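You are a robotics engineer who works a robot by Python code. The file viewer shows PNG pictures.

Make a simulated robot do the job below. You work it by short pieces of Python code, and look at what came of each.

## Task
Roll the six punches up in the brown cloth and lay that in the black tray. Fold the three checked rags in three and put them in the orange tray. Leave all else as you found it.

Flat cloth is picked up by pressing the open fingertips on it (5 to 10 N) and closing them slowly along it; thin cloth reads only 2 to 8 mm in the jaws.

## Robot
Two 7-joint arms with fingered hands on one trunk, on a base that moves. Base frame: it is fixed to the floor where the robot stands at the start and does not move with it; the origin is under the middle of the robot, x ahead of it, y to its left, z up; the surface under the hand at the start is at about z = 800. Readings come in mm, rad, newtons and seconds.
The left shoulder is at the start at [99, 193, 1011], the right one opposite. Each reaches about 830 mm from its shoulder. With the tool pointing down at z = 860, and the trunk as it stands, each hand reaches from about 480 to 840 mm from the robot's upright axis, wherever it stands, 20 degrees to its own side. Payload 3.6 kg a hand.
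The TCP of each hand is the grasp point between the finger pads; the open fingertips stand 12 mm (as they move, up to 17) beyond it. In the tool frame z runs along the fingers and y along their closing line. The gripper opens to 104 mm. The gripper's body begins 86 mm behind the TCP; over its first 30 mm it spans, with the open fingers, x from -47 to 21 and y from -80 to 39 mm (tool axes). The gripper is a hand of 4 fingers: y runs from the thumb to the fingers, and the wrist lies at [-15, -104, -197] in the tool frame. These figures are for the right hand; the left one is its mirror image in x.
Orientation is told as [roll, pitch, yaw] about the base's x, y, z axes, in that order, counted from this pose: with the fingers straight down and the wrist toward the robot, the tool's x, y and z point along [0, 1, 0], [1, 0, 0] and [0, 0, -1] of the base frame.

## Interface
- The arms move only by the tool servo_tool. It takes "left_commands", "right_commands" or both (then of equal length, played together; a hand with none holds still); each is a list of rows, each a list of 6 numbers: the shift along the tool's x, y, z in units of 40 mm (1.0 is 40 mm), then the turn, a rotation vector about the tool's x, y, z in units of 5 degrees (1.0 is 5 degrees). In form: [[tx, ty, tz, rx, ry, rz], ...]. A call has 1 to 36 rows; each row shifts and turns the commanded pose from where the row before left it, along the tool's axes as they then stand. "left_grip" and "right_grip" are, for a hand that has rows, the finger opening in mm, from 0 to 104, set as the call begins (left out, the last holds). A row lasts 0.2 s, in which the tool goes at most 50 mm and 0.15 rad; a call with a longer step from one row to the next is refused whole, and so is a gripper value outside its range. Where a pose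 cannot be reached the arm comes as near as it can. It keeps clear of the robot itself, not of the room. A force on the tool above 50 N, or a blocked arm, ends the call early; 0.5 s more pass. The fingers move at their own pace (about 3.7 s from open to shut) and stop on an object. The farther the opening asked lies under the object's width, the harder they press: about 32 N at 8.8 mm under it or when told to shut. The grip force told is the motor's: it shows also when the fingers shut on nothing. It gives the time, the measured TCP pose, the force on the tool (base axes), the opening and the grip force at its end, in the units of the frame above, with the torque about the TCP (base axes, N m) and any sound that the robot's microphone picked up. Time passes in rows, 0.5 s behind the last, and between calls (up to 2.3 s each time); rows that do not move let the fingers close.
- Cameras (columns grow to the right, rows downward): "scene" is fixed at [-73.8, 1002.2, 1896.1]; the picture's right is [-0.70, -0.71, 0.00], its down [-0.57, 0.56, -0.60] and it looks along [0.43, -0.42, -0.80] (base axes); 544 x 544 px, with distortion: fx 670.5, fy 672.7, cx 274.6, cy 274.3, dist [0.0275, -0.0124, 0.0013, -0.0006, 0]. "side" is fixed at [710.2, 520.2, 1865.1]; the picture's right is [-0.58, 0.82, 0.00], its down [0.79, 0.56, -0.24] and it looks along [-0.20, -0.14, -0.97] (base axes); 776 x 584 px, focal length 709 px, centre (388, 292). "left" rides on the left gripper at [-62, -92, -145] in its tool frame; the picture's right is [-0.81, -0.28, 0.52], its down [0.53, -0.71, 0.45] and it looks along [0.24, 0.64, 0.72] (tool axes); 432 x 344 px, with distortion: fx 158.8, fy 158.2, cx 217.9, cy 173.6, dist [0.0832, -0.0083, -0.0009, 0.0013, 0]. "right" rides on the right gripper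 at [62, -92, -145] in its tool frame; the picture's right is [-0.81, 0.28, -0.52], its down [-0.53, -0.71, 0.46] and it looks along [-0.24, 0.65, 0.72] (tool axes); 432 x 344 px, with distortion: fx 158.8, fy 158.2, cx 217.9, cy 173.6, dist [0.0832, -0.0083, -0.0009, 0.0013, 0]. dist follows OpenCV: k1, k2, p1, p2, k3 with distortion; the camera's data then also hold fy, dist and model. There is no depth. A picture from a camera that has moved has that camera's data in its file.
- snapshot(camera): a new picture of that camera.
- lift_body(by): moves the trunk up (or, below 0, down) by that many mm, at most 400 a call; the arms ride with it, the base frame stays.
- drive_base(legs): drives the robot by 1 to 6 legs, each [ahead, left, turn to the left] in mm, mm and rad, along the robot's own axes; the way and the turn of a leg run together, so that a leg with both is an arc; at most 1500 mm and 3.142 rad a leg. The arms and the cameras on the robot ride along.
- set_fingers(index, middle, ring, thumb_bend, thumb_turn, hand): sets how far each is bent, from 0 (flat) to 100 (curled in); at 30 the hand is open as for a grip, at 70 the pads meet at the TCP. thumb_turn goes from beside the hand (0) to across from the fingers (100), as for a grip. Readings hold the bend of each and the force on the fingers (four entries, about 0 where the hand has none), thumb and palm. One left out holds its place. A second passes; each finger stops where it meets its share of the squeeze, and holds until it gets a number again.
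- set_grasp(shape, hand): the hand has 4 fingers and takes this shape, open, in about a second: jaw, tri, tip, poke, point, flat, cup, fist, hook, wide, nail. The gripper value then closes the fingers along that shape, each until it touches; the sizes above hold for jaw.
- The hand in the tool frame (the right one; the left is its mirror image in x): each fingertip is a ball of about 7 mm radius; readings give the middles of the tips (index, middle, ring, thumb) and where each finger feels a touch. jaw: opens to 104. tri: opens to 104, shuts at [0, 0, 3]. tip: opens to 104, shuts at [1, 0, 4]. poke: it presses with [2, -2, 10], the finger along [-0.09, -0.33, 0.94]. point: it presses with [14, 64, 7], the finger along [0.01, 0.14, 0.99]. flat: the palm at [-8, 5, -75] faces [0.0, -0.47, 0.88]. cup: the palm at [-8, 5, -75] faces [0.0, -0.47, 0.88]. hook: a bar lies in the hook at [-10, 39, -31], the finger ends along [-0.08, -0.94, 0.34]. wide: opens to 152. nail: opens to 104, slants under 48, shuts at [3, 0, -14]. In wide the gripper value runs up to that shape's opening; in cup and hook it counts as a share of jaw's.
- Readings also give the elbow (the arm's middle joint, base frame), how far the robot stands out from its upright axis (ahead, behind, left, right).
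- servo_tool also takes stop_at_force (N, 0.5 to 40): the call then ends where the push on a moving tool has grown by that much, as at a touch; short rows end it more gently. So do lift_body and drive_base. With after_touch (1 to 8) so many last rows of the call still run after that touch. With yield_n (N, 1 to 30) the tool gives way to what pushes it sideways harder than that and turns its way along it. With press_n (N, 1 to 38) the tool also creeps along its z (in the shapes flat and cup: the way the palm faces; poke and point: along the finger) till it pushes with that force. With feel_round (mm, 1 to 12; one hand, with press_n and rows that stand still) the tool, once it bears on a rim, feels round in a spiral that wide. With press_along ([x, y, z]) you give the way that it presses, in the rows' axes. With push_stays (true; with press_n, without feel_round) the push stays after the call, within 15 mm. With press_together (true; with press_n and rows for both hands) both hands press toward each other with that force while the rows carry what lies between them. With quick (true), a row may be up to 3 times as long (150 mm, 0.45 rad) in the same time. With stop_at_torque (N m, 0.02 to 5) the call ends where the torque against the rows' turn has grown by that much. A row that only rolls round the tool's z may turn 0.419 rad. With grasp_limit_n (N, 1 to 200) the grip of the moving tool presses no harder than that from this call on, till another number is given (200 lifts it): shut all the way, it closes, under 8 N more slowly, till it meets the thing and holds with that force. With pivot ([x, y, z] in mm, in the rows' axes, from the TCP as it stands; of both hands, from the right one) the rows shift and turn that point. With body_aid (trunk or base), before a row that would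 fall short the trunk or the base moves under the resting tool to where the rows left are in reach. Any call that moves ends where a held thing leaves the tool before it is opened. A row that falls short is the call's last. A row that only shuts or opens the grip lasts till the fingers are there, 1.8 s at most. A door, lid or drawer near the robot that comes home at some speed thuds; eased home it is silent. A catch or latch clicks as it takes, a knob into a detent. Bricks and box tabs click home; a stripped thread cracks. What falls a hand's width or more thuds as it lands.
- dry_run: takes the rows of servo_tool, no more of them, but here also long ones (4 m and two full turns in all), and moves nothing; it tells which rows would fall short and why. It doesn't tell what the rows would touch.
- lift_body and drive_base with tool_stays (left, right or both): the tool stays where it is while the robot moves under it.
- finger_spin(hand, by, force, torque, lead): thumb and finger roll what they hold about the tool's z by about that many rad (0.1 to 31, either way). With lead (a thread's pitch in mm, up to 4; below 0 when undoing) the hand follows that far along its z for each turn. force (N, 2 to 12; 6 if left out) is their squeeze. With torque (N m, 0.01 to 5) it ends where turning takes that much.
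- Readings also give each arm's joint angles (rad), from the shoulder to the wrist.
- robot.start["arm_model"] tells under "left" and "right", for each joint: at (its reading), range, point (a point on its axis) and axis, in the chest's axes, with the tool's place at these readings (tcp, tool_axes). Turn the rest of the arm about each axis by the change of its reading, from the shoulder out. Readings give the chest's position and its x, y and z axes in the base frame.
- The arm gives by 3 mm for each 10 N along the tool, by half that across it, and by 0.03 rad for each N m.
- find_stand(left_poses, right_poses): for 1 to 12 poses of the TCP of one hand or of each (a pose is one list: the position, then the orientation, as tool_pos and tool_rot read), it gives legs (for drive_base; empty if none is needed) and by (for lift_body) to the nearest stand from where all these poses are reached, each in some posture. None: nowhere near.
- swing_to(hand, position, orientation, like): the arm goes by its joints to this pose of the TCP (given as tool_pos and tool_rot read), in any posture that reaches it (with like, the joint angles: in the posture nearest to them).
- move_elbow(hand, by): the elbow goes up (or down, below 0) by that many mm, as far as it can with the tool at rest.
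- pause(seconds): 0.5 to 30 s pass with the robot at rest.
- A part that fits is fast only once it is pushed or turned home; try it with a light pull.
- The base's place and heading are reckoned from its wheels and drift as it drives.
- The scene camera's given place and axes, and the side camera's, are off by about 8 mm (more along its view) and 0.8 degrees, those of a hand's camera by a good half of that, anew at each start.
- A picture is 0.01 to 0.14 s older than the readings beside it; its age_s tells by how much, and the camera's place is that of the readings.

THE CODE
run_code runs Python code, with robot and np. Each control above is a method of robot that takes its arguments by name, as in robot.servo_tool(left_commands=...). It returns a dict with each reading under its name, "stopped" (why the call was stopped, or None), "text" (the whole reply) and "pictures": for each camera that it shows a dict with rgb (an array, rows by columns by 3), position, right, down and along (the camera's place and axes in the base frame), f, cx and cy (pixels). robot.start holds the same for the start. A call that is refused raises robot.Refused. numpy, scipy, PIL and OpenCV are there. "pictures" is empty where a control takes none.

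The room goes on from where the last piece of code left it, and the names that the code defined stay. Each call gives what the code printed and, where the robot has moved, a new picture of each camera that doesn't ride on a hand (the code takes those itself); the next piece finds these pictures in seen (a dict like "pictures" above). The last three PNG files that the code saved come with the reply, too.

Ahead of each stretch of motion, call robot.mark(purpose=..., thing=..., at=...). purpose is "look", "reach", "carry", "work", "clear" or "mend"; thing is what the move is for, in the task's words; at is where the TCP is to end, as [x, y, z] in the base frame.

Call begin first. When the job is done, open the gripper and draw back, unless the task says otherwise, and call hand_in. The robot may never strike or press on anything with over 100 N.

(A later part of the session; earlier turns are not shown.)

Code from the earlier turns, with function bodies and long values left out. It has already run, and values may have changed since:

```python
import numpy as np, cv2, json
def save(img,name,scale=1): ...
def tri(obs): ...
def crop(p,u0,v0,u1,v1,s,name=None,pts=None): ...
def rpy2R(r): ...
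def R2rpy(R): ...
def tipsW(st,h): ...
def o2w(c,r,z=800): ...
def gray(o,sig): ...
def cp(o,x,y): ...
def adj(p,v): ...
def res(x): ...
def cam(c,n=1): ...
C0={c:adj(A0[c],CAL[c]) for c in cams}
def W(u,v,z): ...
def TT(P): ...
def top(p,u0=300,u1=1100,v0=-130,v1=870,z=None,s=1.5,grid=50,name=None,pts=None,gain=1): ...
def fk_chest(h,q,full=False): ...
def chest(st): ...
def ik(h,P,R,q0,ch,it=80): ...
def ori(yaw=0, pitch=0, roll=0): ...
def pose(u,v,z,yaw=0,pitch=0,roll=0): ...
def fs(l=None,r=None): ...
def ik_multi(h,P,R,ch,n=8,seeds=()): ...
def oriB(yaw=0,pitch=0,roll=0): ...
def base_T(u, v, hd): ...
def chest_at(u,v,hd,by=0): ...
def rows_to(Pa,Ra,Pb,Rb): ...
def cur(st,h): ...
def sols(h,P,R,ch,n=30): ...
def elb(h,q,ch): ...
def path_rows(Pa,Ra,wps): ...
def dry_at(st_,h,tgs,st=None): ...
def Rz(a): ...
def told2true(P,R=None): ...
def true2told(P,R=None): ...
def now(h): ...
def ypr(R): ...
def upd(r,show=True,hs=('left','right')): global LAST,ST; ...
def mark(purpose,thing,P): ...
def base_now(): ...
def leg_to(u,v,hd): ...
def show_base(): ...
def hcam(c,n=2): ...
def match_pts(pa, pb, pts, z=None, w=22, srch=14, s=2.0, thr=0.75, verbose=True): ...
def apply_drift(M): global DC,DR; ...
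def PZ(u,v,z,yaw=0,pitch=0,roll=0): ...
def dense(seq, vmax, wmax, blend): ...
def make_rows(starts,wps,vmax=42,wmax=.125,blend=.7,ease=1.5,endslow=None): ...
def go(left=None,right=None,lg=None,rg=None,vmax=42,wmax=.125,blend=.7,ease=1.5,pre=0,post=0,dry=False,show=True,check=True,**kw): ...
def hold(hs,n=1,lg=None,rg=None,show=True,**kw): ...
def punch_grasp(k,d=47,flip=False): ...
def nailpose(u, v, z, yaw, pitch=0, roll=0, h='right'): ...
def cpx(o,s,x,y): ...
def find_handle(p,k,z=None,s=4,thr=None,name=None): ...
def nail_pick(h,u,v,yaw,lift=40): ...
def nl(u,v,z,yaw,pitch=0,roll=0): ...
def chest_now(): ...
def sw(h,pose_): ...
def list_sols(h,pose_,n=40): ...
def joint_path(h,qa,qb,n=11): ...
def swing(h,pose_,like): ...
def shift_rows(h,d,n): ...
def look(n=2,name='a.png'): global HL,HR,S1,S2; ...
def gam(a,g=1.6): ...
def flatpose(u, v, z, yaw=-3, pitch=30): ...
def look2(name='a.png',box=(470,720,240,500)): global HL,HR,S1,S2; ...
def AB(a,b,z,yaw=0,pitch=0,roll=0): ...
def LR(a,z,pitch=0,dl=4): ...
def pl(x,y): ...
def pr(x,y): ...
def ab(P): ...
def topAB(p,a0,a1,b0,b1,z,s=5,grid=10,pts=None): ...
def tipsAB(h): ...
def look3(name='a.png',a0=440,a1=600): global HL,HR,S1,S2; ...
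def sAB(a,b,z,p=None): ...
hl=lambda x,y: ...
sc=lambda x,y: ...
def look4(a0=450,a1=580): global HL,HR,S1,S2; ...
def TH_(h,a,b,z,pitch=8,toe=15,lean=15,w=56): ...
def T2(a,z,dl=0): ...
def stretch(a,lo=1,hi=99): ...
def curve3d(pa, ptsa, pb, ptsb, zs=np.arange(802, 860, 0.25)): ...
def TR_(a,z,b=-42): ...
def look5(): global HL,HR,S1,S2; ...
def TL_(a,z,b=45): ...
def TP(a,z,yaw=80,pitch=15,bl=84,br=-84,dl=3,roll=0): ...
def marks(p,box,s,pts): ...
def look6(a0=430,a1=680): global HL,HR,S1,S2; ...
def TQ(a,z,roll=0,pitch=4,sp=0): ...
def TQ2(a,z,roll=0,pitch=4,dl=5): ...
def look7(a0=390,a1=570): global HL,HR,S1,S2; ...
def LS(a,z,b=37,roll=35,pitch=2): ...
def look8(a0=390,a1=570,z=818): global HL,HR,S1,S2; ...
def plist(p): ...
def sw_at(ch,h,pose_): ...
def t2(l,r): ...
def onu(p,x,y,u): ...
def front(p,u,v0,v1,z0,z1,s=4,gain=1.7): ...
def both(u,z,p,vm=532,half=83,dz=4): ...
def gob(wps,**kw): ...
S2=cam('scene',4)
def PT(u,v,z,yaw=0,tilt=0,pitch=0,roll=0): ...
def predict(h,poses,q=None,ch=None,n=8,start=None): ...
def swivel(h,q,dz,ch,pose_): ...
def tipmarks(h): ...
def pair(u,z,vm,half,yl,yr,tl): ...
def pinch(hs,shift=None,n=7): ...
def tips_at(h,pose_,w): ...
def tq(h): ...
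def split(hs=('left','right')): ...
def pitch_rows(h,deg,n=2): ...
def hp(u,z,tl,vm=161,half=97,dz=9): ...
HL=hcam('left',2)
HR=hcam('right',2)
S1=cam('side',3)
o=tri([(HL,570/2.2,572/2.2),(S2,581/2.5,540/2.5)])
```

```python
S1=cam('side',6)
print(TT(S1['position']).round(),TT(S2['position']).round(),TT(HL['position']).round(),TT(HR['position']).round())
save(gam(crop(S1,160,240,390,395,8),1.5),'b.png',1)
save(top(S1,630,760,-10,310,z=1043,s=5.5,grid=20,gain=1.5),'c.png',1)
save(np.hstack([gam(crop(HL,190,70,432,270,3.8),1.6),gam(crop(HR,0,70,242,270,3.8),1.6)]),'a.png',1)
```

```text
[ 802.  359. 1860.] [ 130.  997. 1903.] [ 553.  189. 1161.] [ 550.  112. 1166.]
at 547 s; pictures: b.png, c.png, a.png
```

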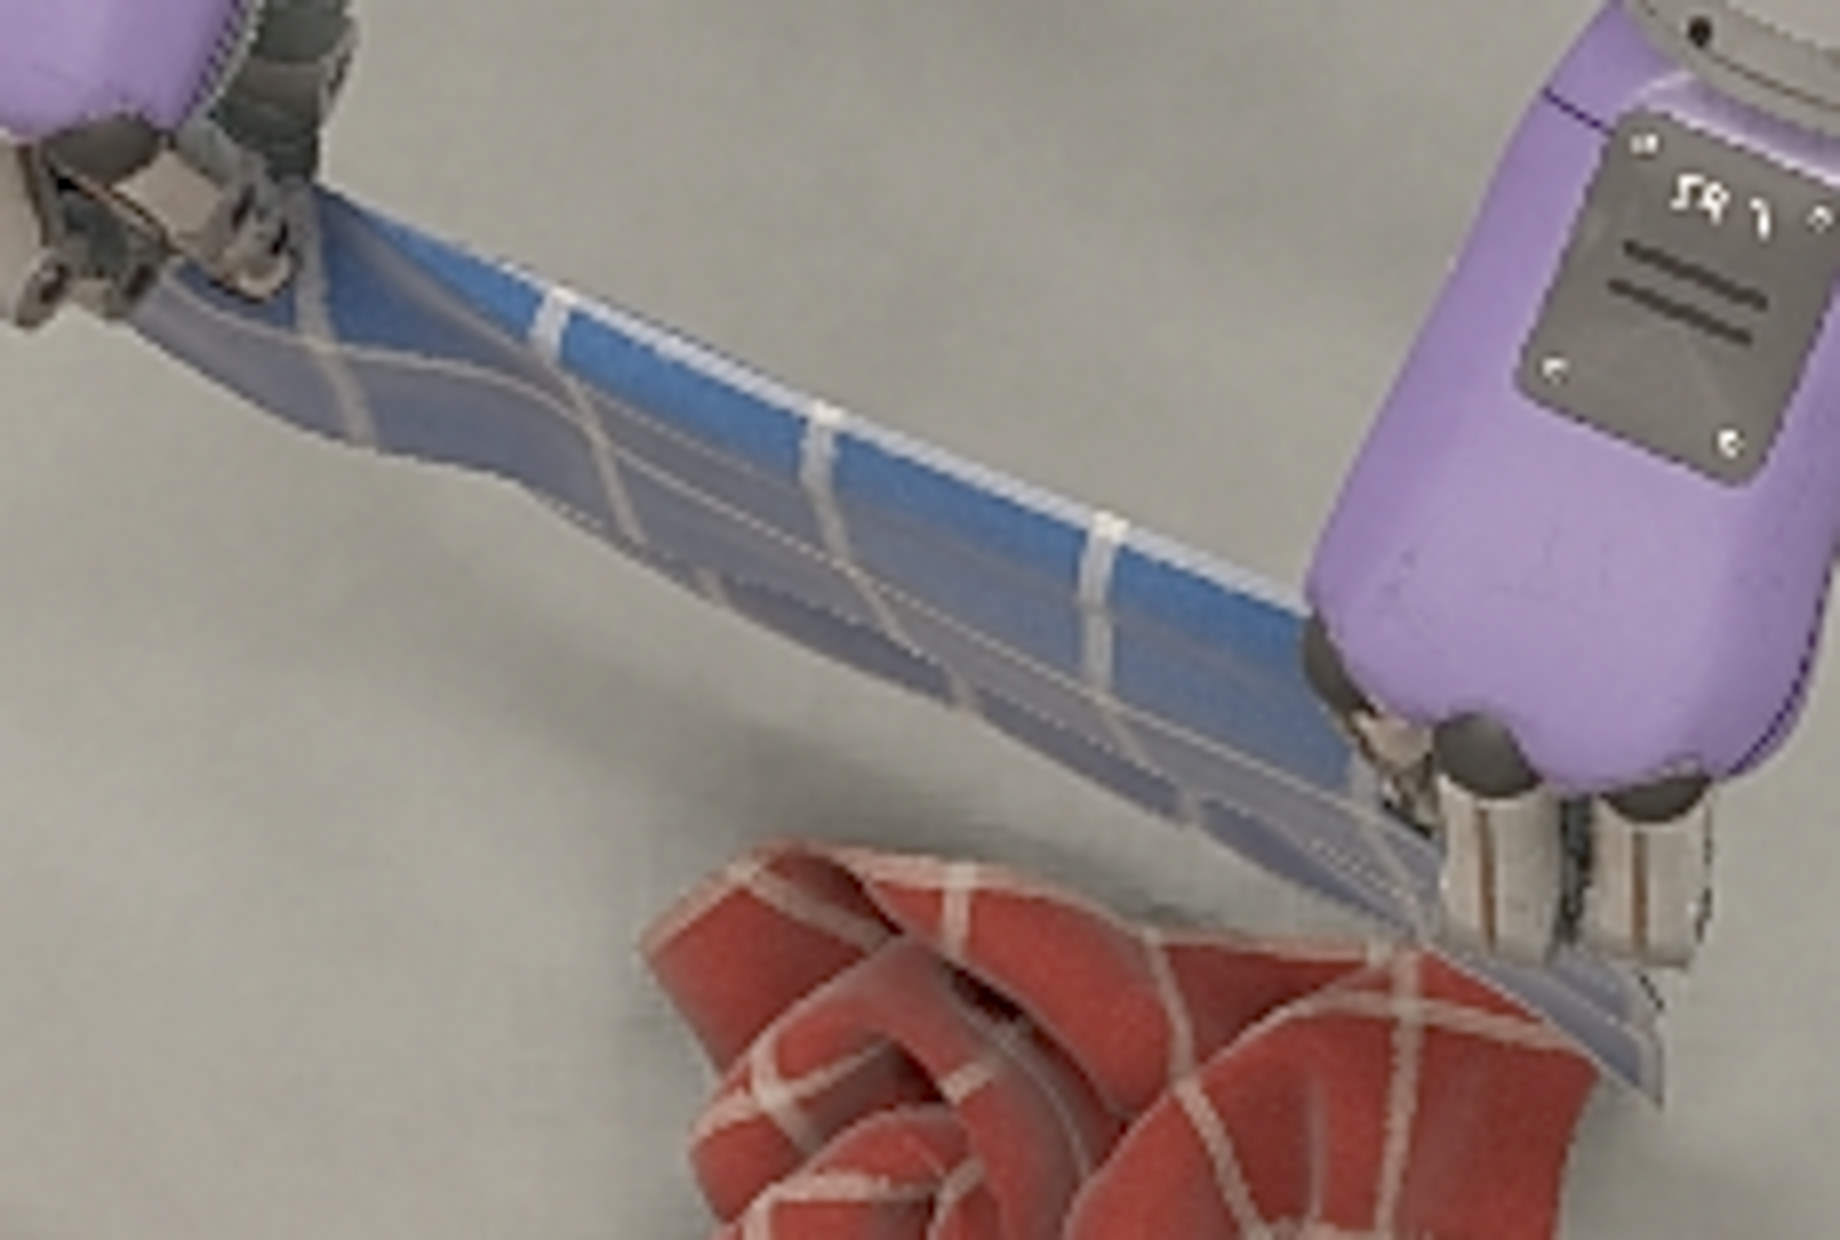

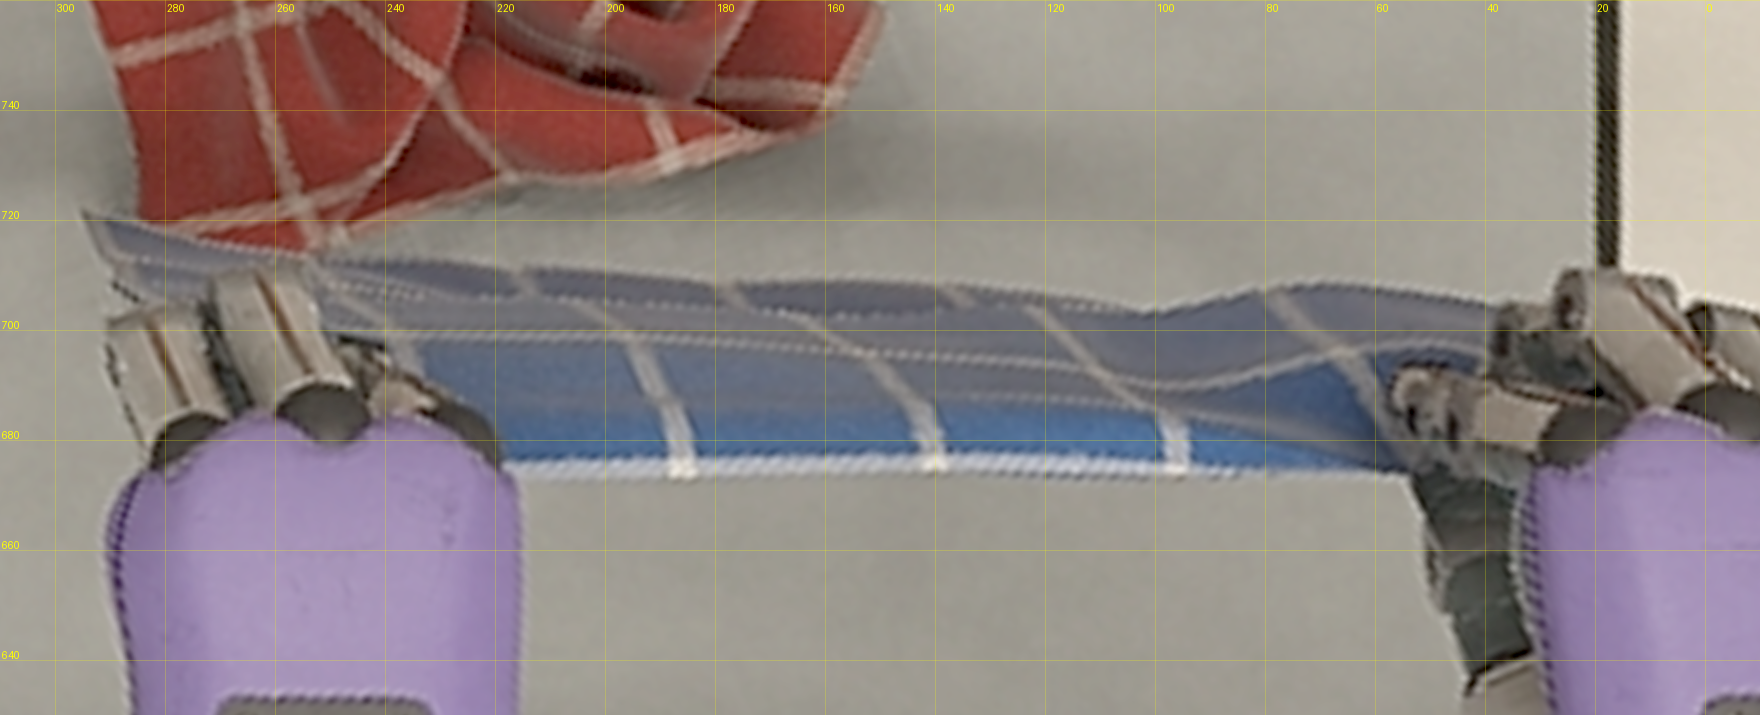

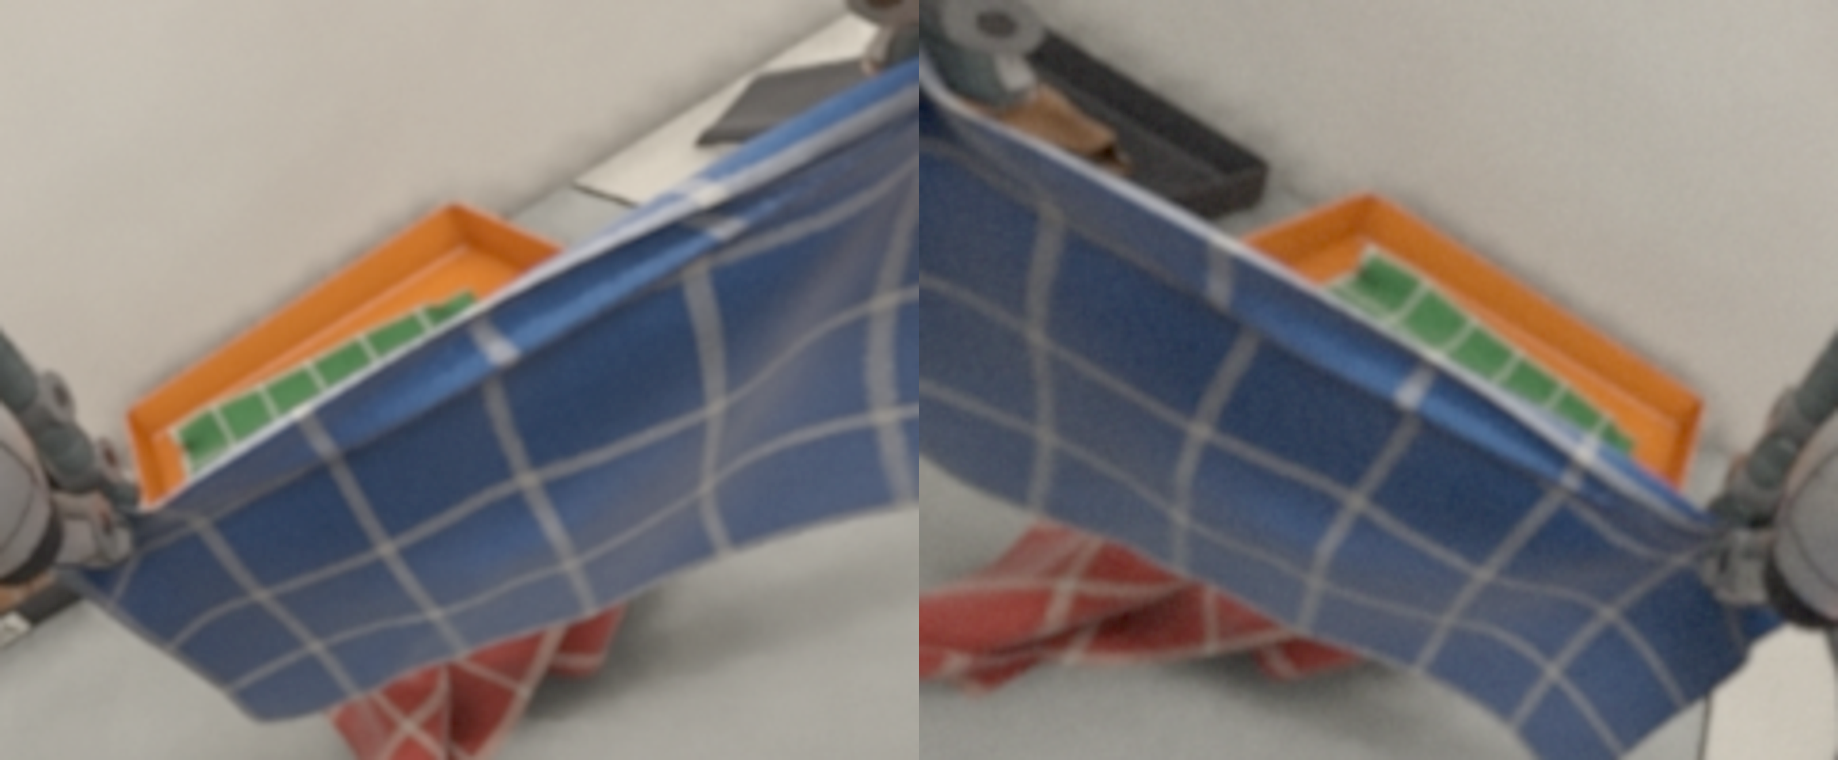

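```python
mark('carry','blue checked rag',W(800,251,1050))
leg=leg_to(190,178,0);print(leg)
r=upd(robot.drive_base(legs=[leg]))
show_base()
look(2)
save(gam(S1['rgb'],1.3),'b.png',2)
```

```text
[109.20415030456212, -3.113991327461978, 0.004818952278324962]
t 548.2 stopped: None
  left uvz [ 799.6  253.6 1050.7] ypr [ 0.1 18.1  0.3] w 0.0 g 13.9 F [-1.3 -0.5 -0.4] ff [0.0, 0.0, 0.0, 0.0, 0.1, 0.0] elb [ 543.  527. 1121.] q [2.459, 0.613, -1.37, 1.861, 0.972, -1.527, 1.203]
  right uvz [ 800.4   47.  1049.5] ypr [ 0.1 18.   0.1] w 0.0 g 14.0 F [-0.8  0.2 -0.4] ff [0.0, 0.0, 0.0, 0.0, 0.1, 0.0] elb [ 501. -214. 1143.] q [2.62, 0.785, -1.578, 1.904, 1.082, -1.339, 1.176]
base [193.5 175.7   0. ] -0.05 chest [ 265.3  178.6 1055.4] pitch 35.6 [-272.0, 264.0]
at 551 s; pictures: scene, side, a.png, b.png
```

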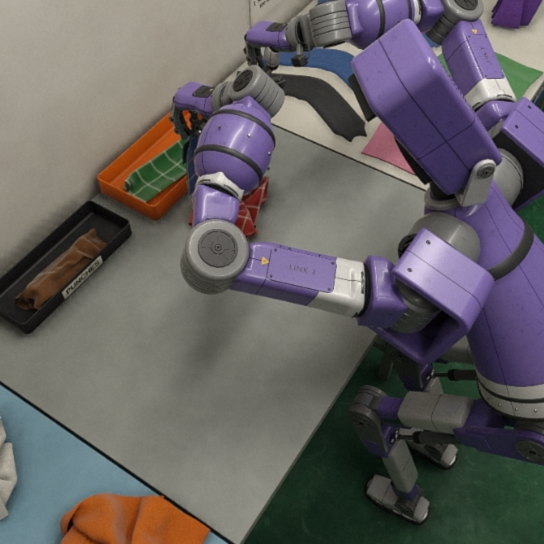

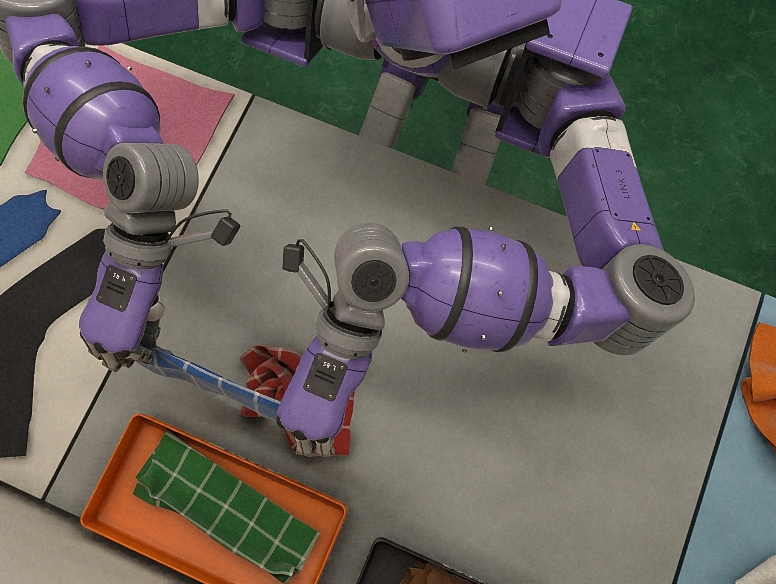

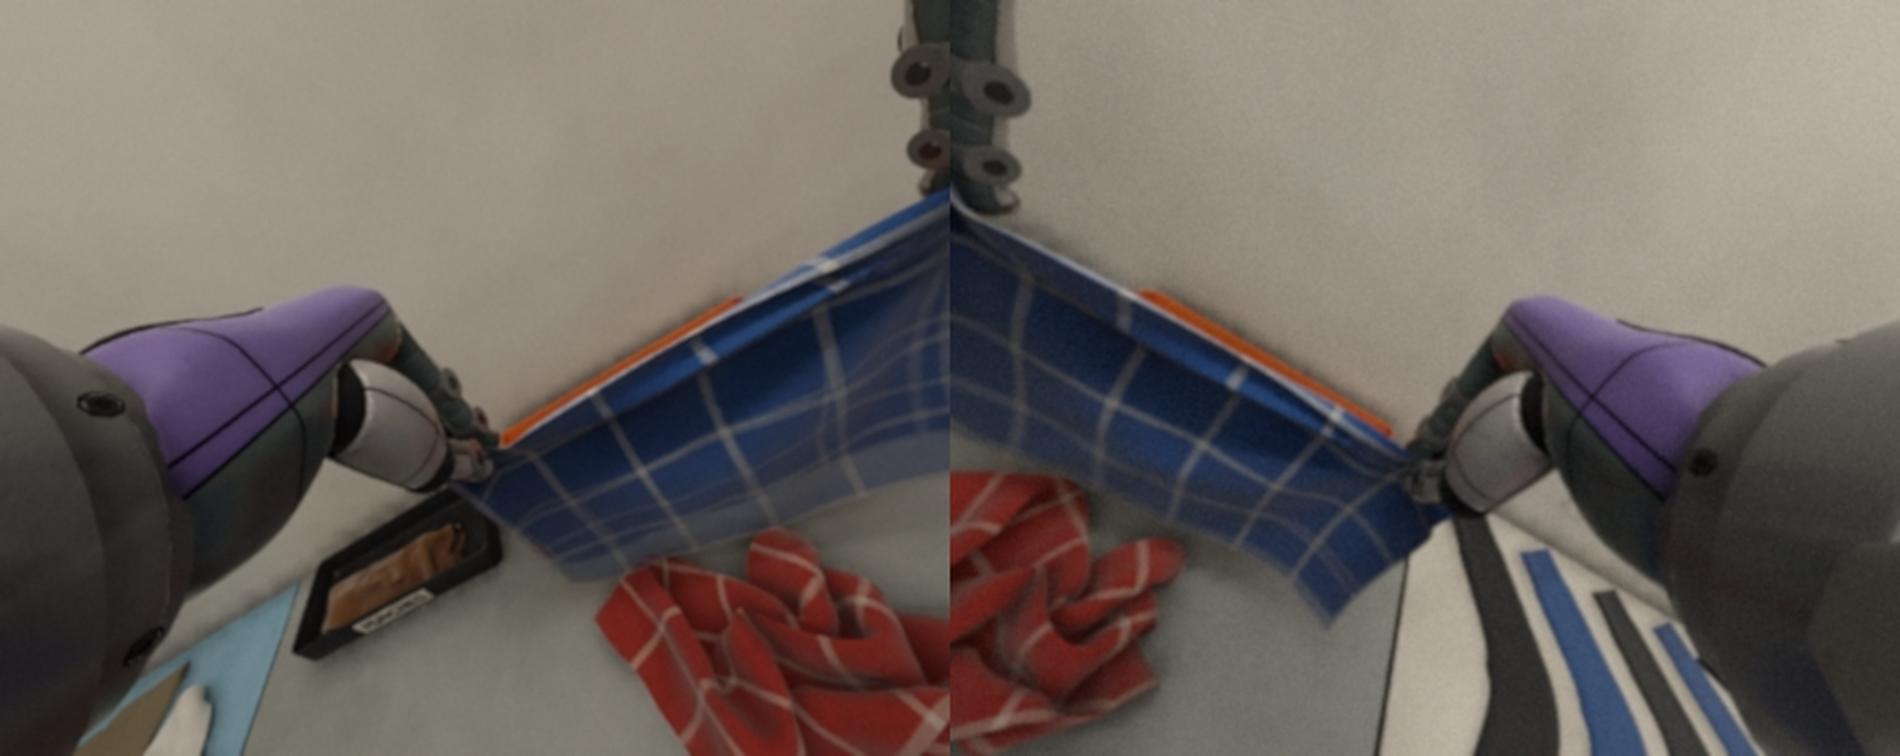

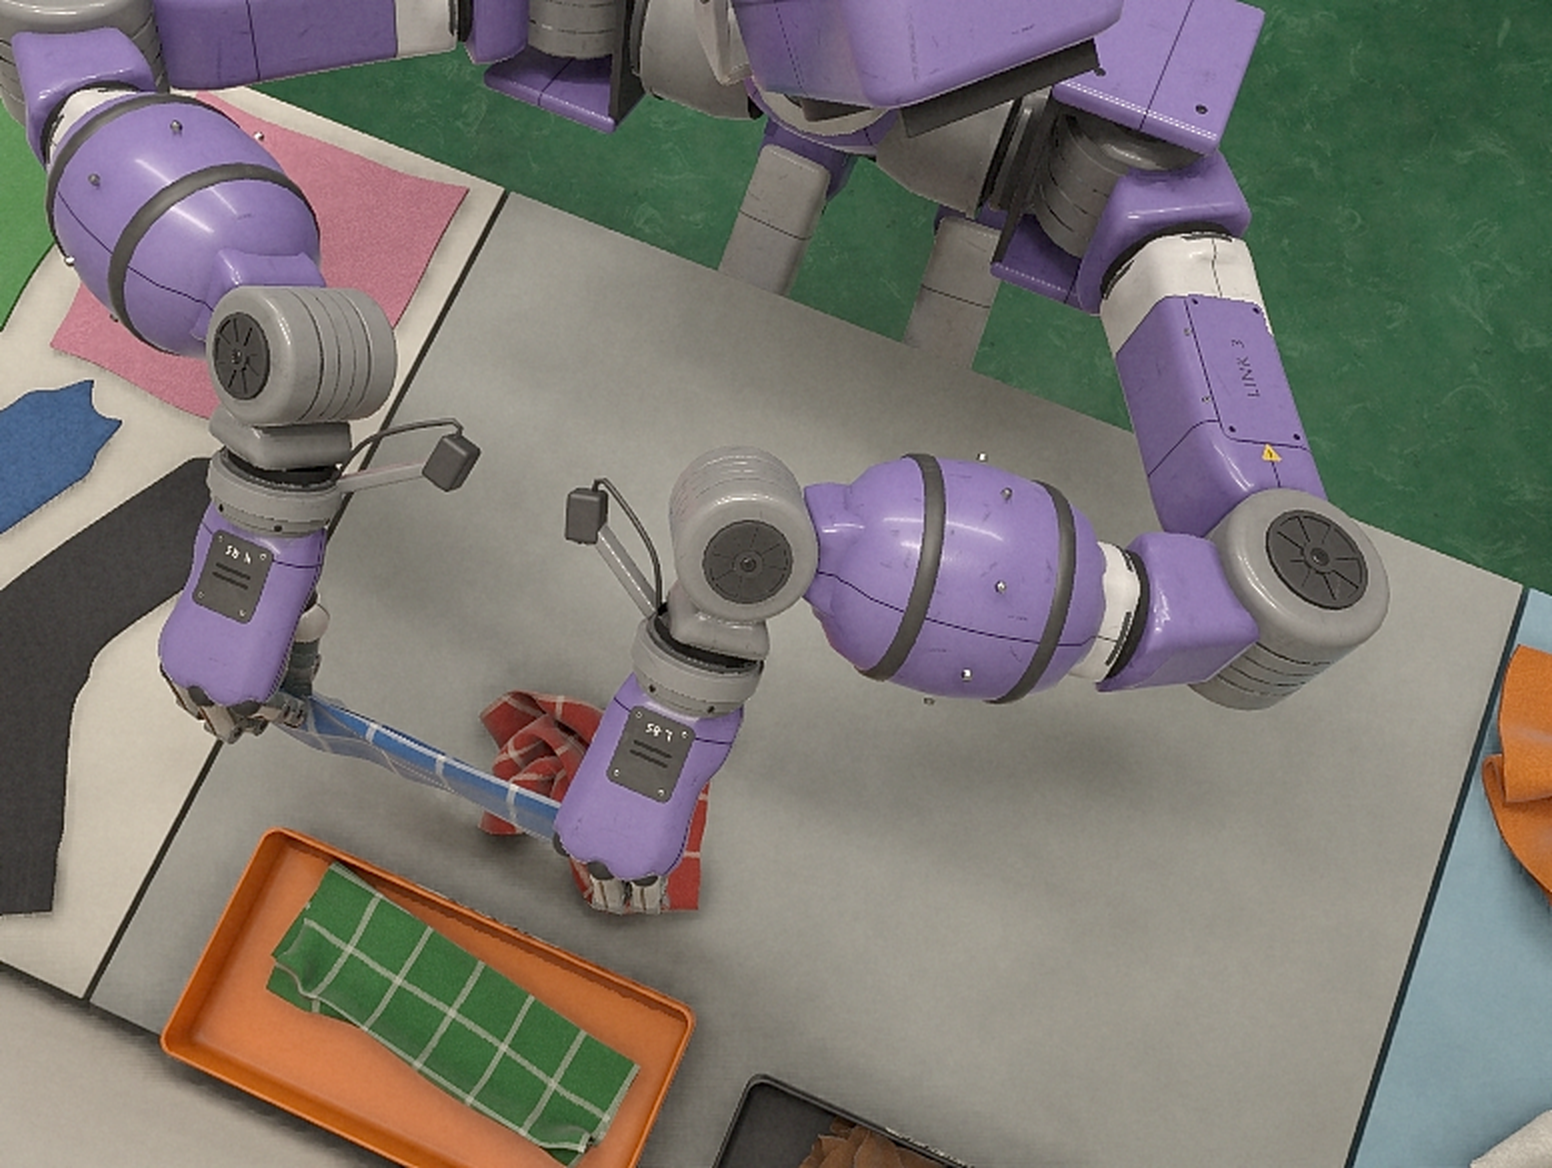

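```python
look(2)
save(np.hstack([top(HL,600,1040,-100,560,z=815,s=.95,grid=50),top(HR,600,1040,-100,560,z=815,s=.95,grid=50),top(C0['side'],600,1040,-100,560,z=815,s=.95,grid=50)]),'b.png',1)
ML=match_pts(HL,C0['side'],[(800,280,815),(760,265,815),(720,255,820),(740,110,812),(700,130,815),(815,140,812)])
MR=match_pts(HR,C0['side'],[(800,280,815),(760,265,815),(720,255,820),(740,110,812),(700,130,815),(815,140,812)])
```

```text
(800, 280, 815) 0.93 -4.7 -0.8
(760, 265, 815) 0.91 -3.9 -2.3
(720, 255, 820) 0.32 14.2 3.1
(740, 110, 812) 0.15 -6.3 -14.2
(700, 130, 815) 0.0 -14.2 -7.2
(815, 140, 812) 0.52 4.7 1.3
(800, 280, 815) 0.01 -14.2 11.7
(760, 265, 815) 0.03 5.8 2.8
(720, 255, 820) 0.0 14.2 14.2
(740, 110, 812) 0.8 5.3 5.2
(700, 130, 815) -0.11 14.2 10.3
(815, 140, 812) 0.43 4.7 3.7
at 551 s; pictures: a.png, b.png
```

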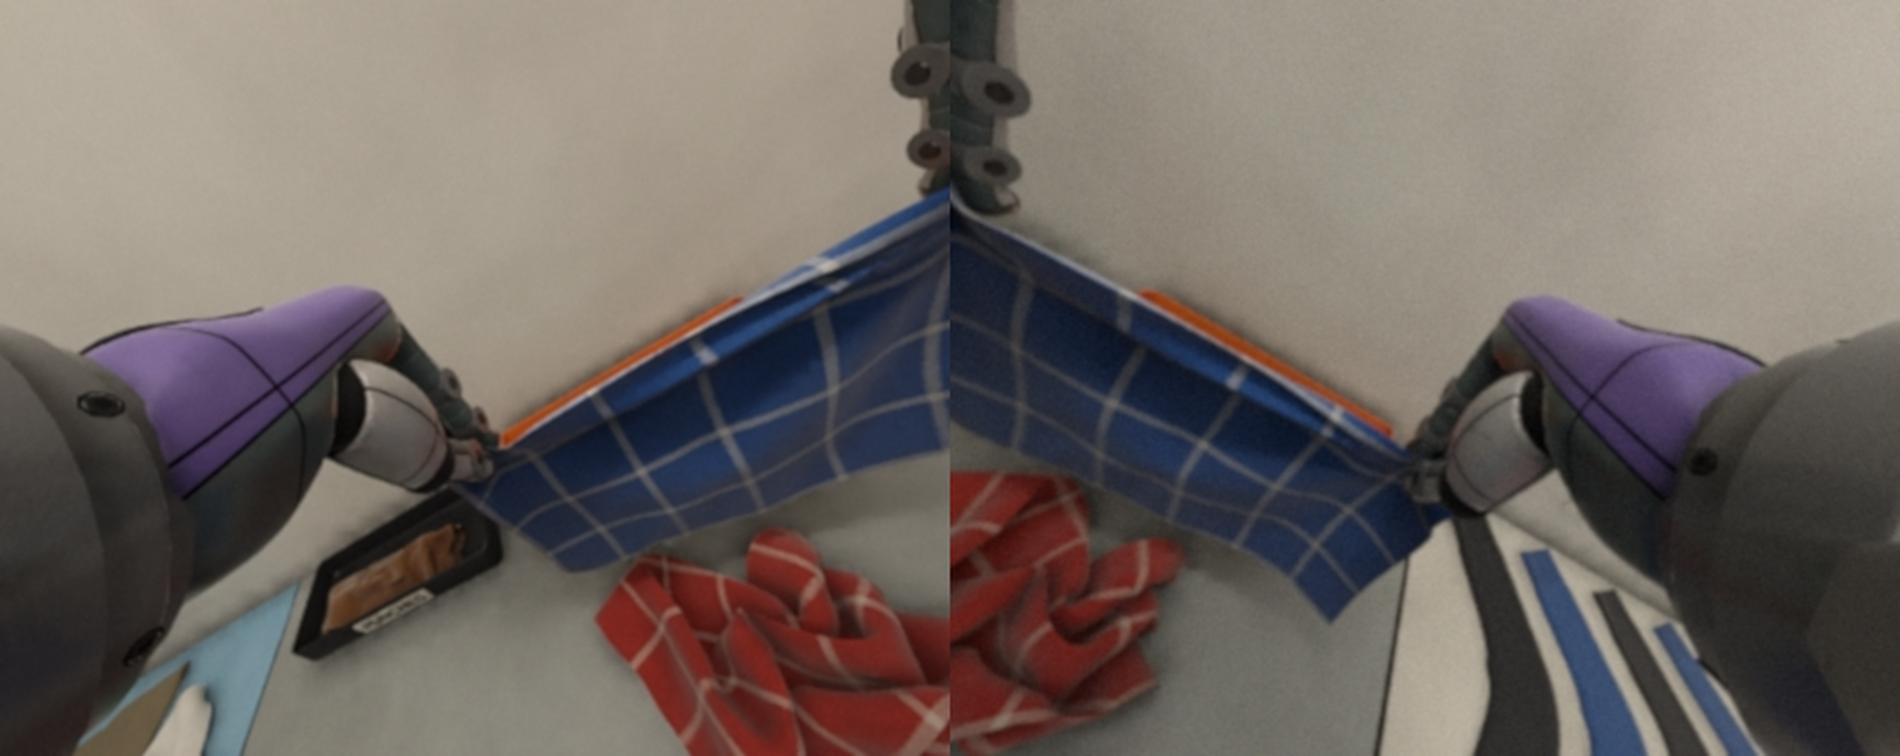

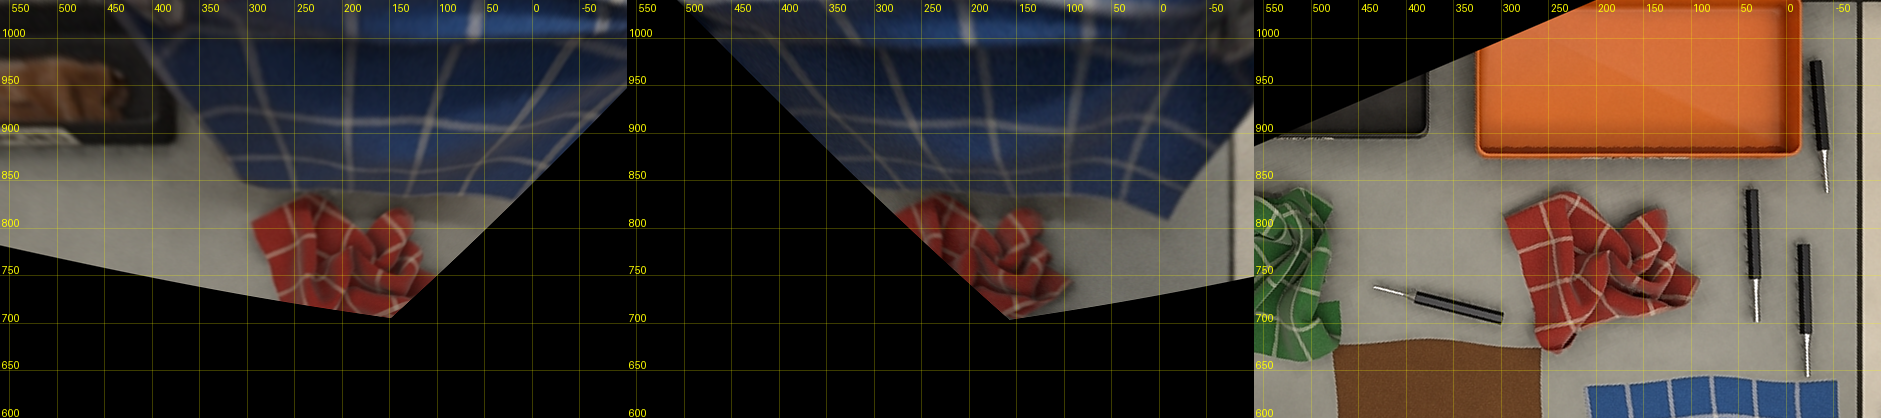

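```python
S1=cam('side',4)
save(top(S1,740,870,-10,310,z=1043,s=5.5,grid=20,gain=1.5),'c.png',1)
save(np.hstack([top(HR,700,1040,-180,20,z=801,s=2.5,grid=20),top(S1,700,1040,-180,20,z=801,s=2.5,grid=20),top(HL,760,1100,340,640,z=830,s=2.5,grid=20)]),'b.png',1)
```

```text
at 551 s; pictures: c.png, b.png
```

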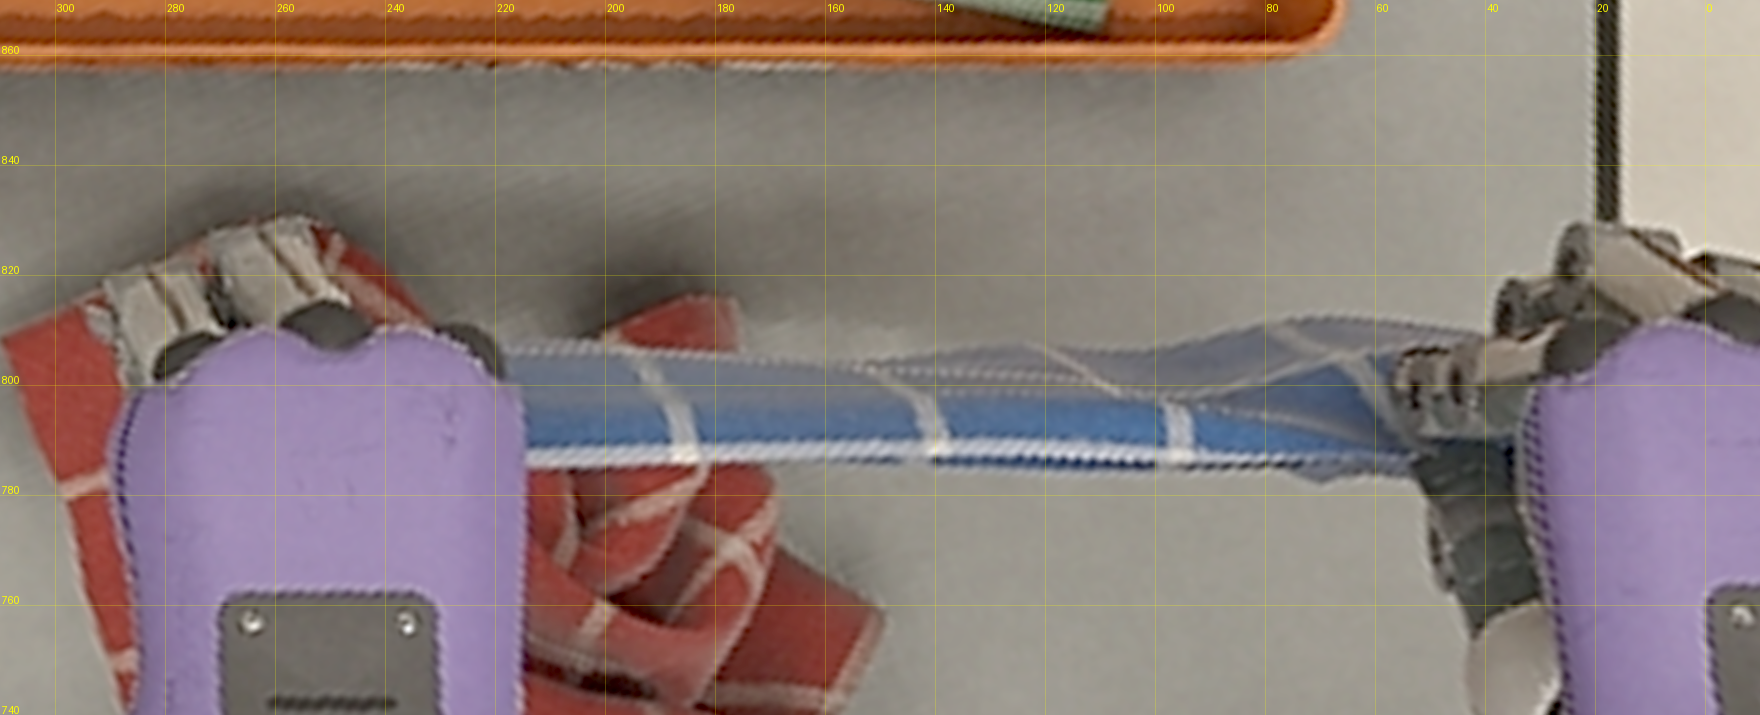

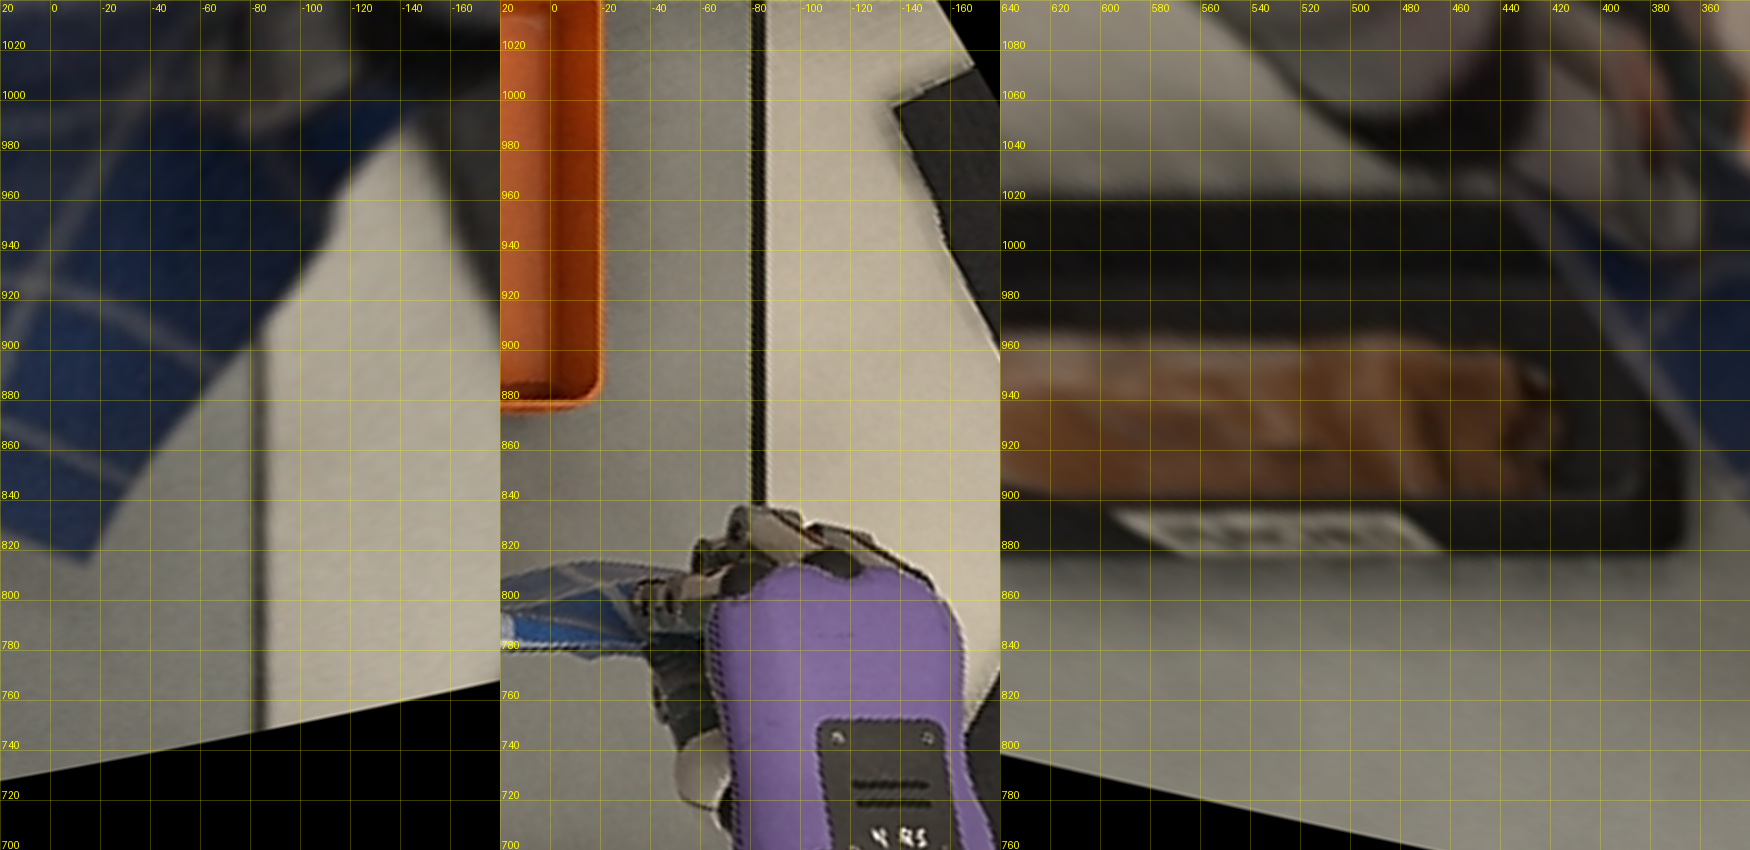

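```python
def hq(u,z,tl,du=18,vm=169,half=103.2,dz=-1):
    sk=np.degrees(np.arcsin(du/2/half));c=half*np.cos(np.radians(sk))
    return PT(u,vm+c,z,-sk*.7,tl),PT(u-du,vm-c,z+dz,-sk*.4,tl)
wp=[hq(900,1045,20,8,160),hq(985,1018,24,14),hq(1003,996,24,15),hq(992,976,24,16),hq(967,960,22,17),hq(938,932,18,18),hq(910,897,14,18)]
print(gob(wp,dry=True,vmax=24))
predict('left',[w[0] for w in wp]);predict('right',[w[1] for w in wp]);
```

```text
17 rows ok
{}
  left [ 900.  263. 1045.] err 0.0 0.0 elb [ 562.  496. 1109.] sw 486 [ 2.4   0.5  -1.4   1.46  0.92 -1.27  0.97]
  left [ 985.  272. 1018.] err 0.0 0.0 elb [ 580.  455. 1089.] sw 546 [ 2.33  0.36 -1.43  1.07  0.87 -0.99  0.81]
  left [1003.  272.  996.] err 0.1 0.0 elb [ 585.  440. 1079.] sw 560 [ 2.3   0.32 -1.43  0.96  0.87 -0.92  0.77]
  left [992. 272. 976.] err 0.0 0.0 elb [ 583.  456. 1068.] sw 546 [ 2.26  0.37 -1.45  1.07  0.81 -0.93  0.85]
  left [967. 272. 960.] err 0.0 0.0 elb [ 577.  476. 1063.] sw 525 [ 2.25  0.43 -1.46  1.22  0.8  -0.99  0.91]
  left [938. 272. 932.] err 0.0 0.0 elb [ 571.  492. 1054.] sw 505 [ 2.22  0.49 -1.47  1.35  0.81 -1.06  0.96]
  left [910. 272. 897.] err 0.0 0.0 elb [ 565.  505. 1042.] sw 487 [ 2.18  0.53 -1.49  1.46  0.82 -1.11  1.01]
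  right [ 892.   57. 1044.] err 0.2 0.0 elb [ 538. -169. 1136.] sw 473 [ 2.54  0.61 -1.61  1.53  1.02 -1.18  1.06]
  right [ 971.   66. 1017.] err 0.0 0.0 elb [ 568. -120. 1114.] sw 530 [ 2.44  0.44 -1.63  1.19  0.93 -0.97  1.01]
  right [988.  66. 995.] err 0.0 0.0 elb [ 575. -108. 1102.] sw 543 [ 2.39  0.4  -1.64  1.1   0.92 -0.91  0.99]
  right [976.  66. 975.] err 0.0 0.0 elb [ 571. -122. 1094.] sw 528 [ 2.37  0.44 -1.66  1.2   0.85 -0.93  1.08]
  right [950.  66. 959.] err 0.0 0.0 elb [ 565. -139. 1091.] sw 506 [ 2.37  0.5  -1.67  1.35  0.84 -0.99  1.14]
  right [920.  66. 931.] err 0.0 0.0 elb [ 559. -154. 1085.] sw 485 [ 2.35  0.55 -1.68  1.47  0.85 -1.05  1.19]
  right [892.  66. 896.] err 0.0 0.0 elb [ 554. -165. 1075.] sw 467 [ 2.32  0.59 -1.7   1.57  0.86 -1.09  1.24]
at 551 s; pictures: scene, side
```

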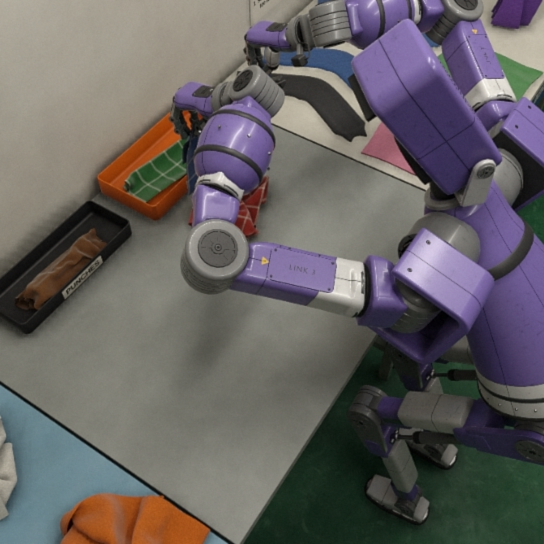

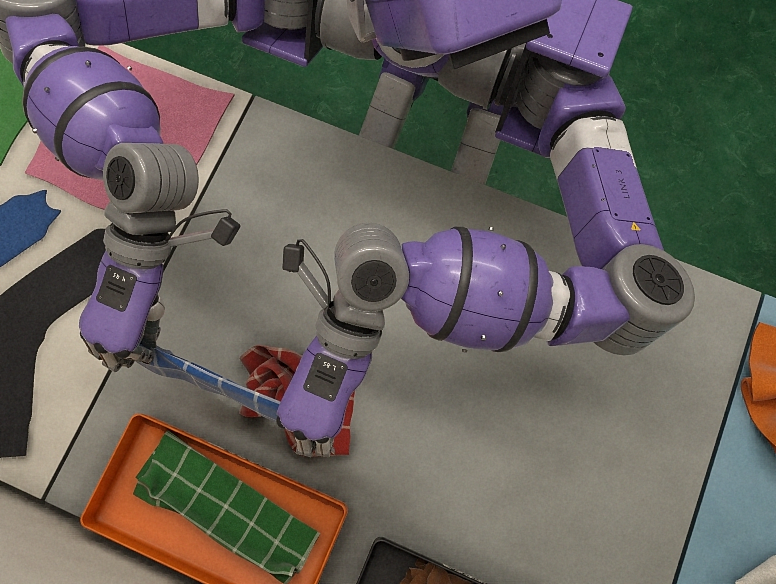

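```python
mark('carry','blue checked rag',wp[2][0][0])
gob(wp[:3],vmax=22,ease=2.5,show=False)
mark('work','blue checked rag',wp[-1][0][0])
gob(wp[3:],vmax=13,ease=1.5)
look(2)
save(top(S1,840,1060,-30,350,z=815,s=4,grid=20,gain=1.3),'b.png',1)
```

```text
t 557.5 stopped: None
  left uvz [910.3 272.3 896.6] ypr [-3.9 14.   1. ] w 0.0 g 13.7 F [-1.1 -0.7 -0.2] ff [0.1, 0.0, 0.0, 0.0, 0.0, 0.1] elb [ 565.  505. 1040.] q [2.173, 0.538, -1.477, 1.459, 0.817, -1.107, 1.0]
  right uvz [892.5  65.8 895.9] ypr [-2.5 14.1  0.3] w 0.0 g 14.0 F [-0.7  0.2 -0.3] ff [0.0, 0.1, 0.0, 0.1, 0.0, 0.0] elb [ 556. -164. 1074.] q [2.316, 0.592, -1.693, 1.569, 0.848, -1.105, 1.239]
  extra {"left joints allow a turn about the tool's z of": [1.396, -1.571], "right joints allow a turn about the tool's z of": [1.745, -1.745]}
at 558 s; pictures: scene, side, a.png, b.png
```

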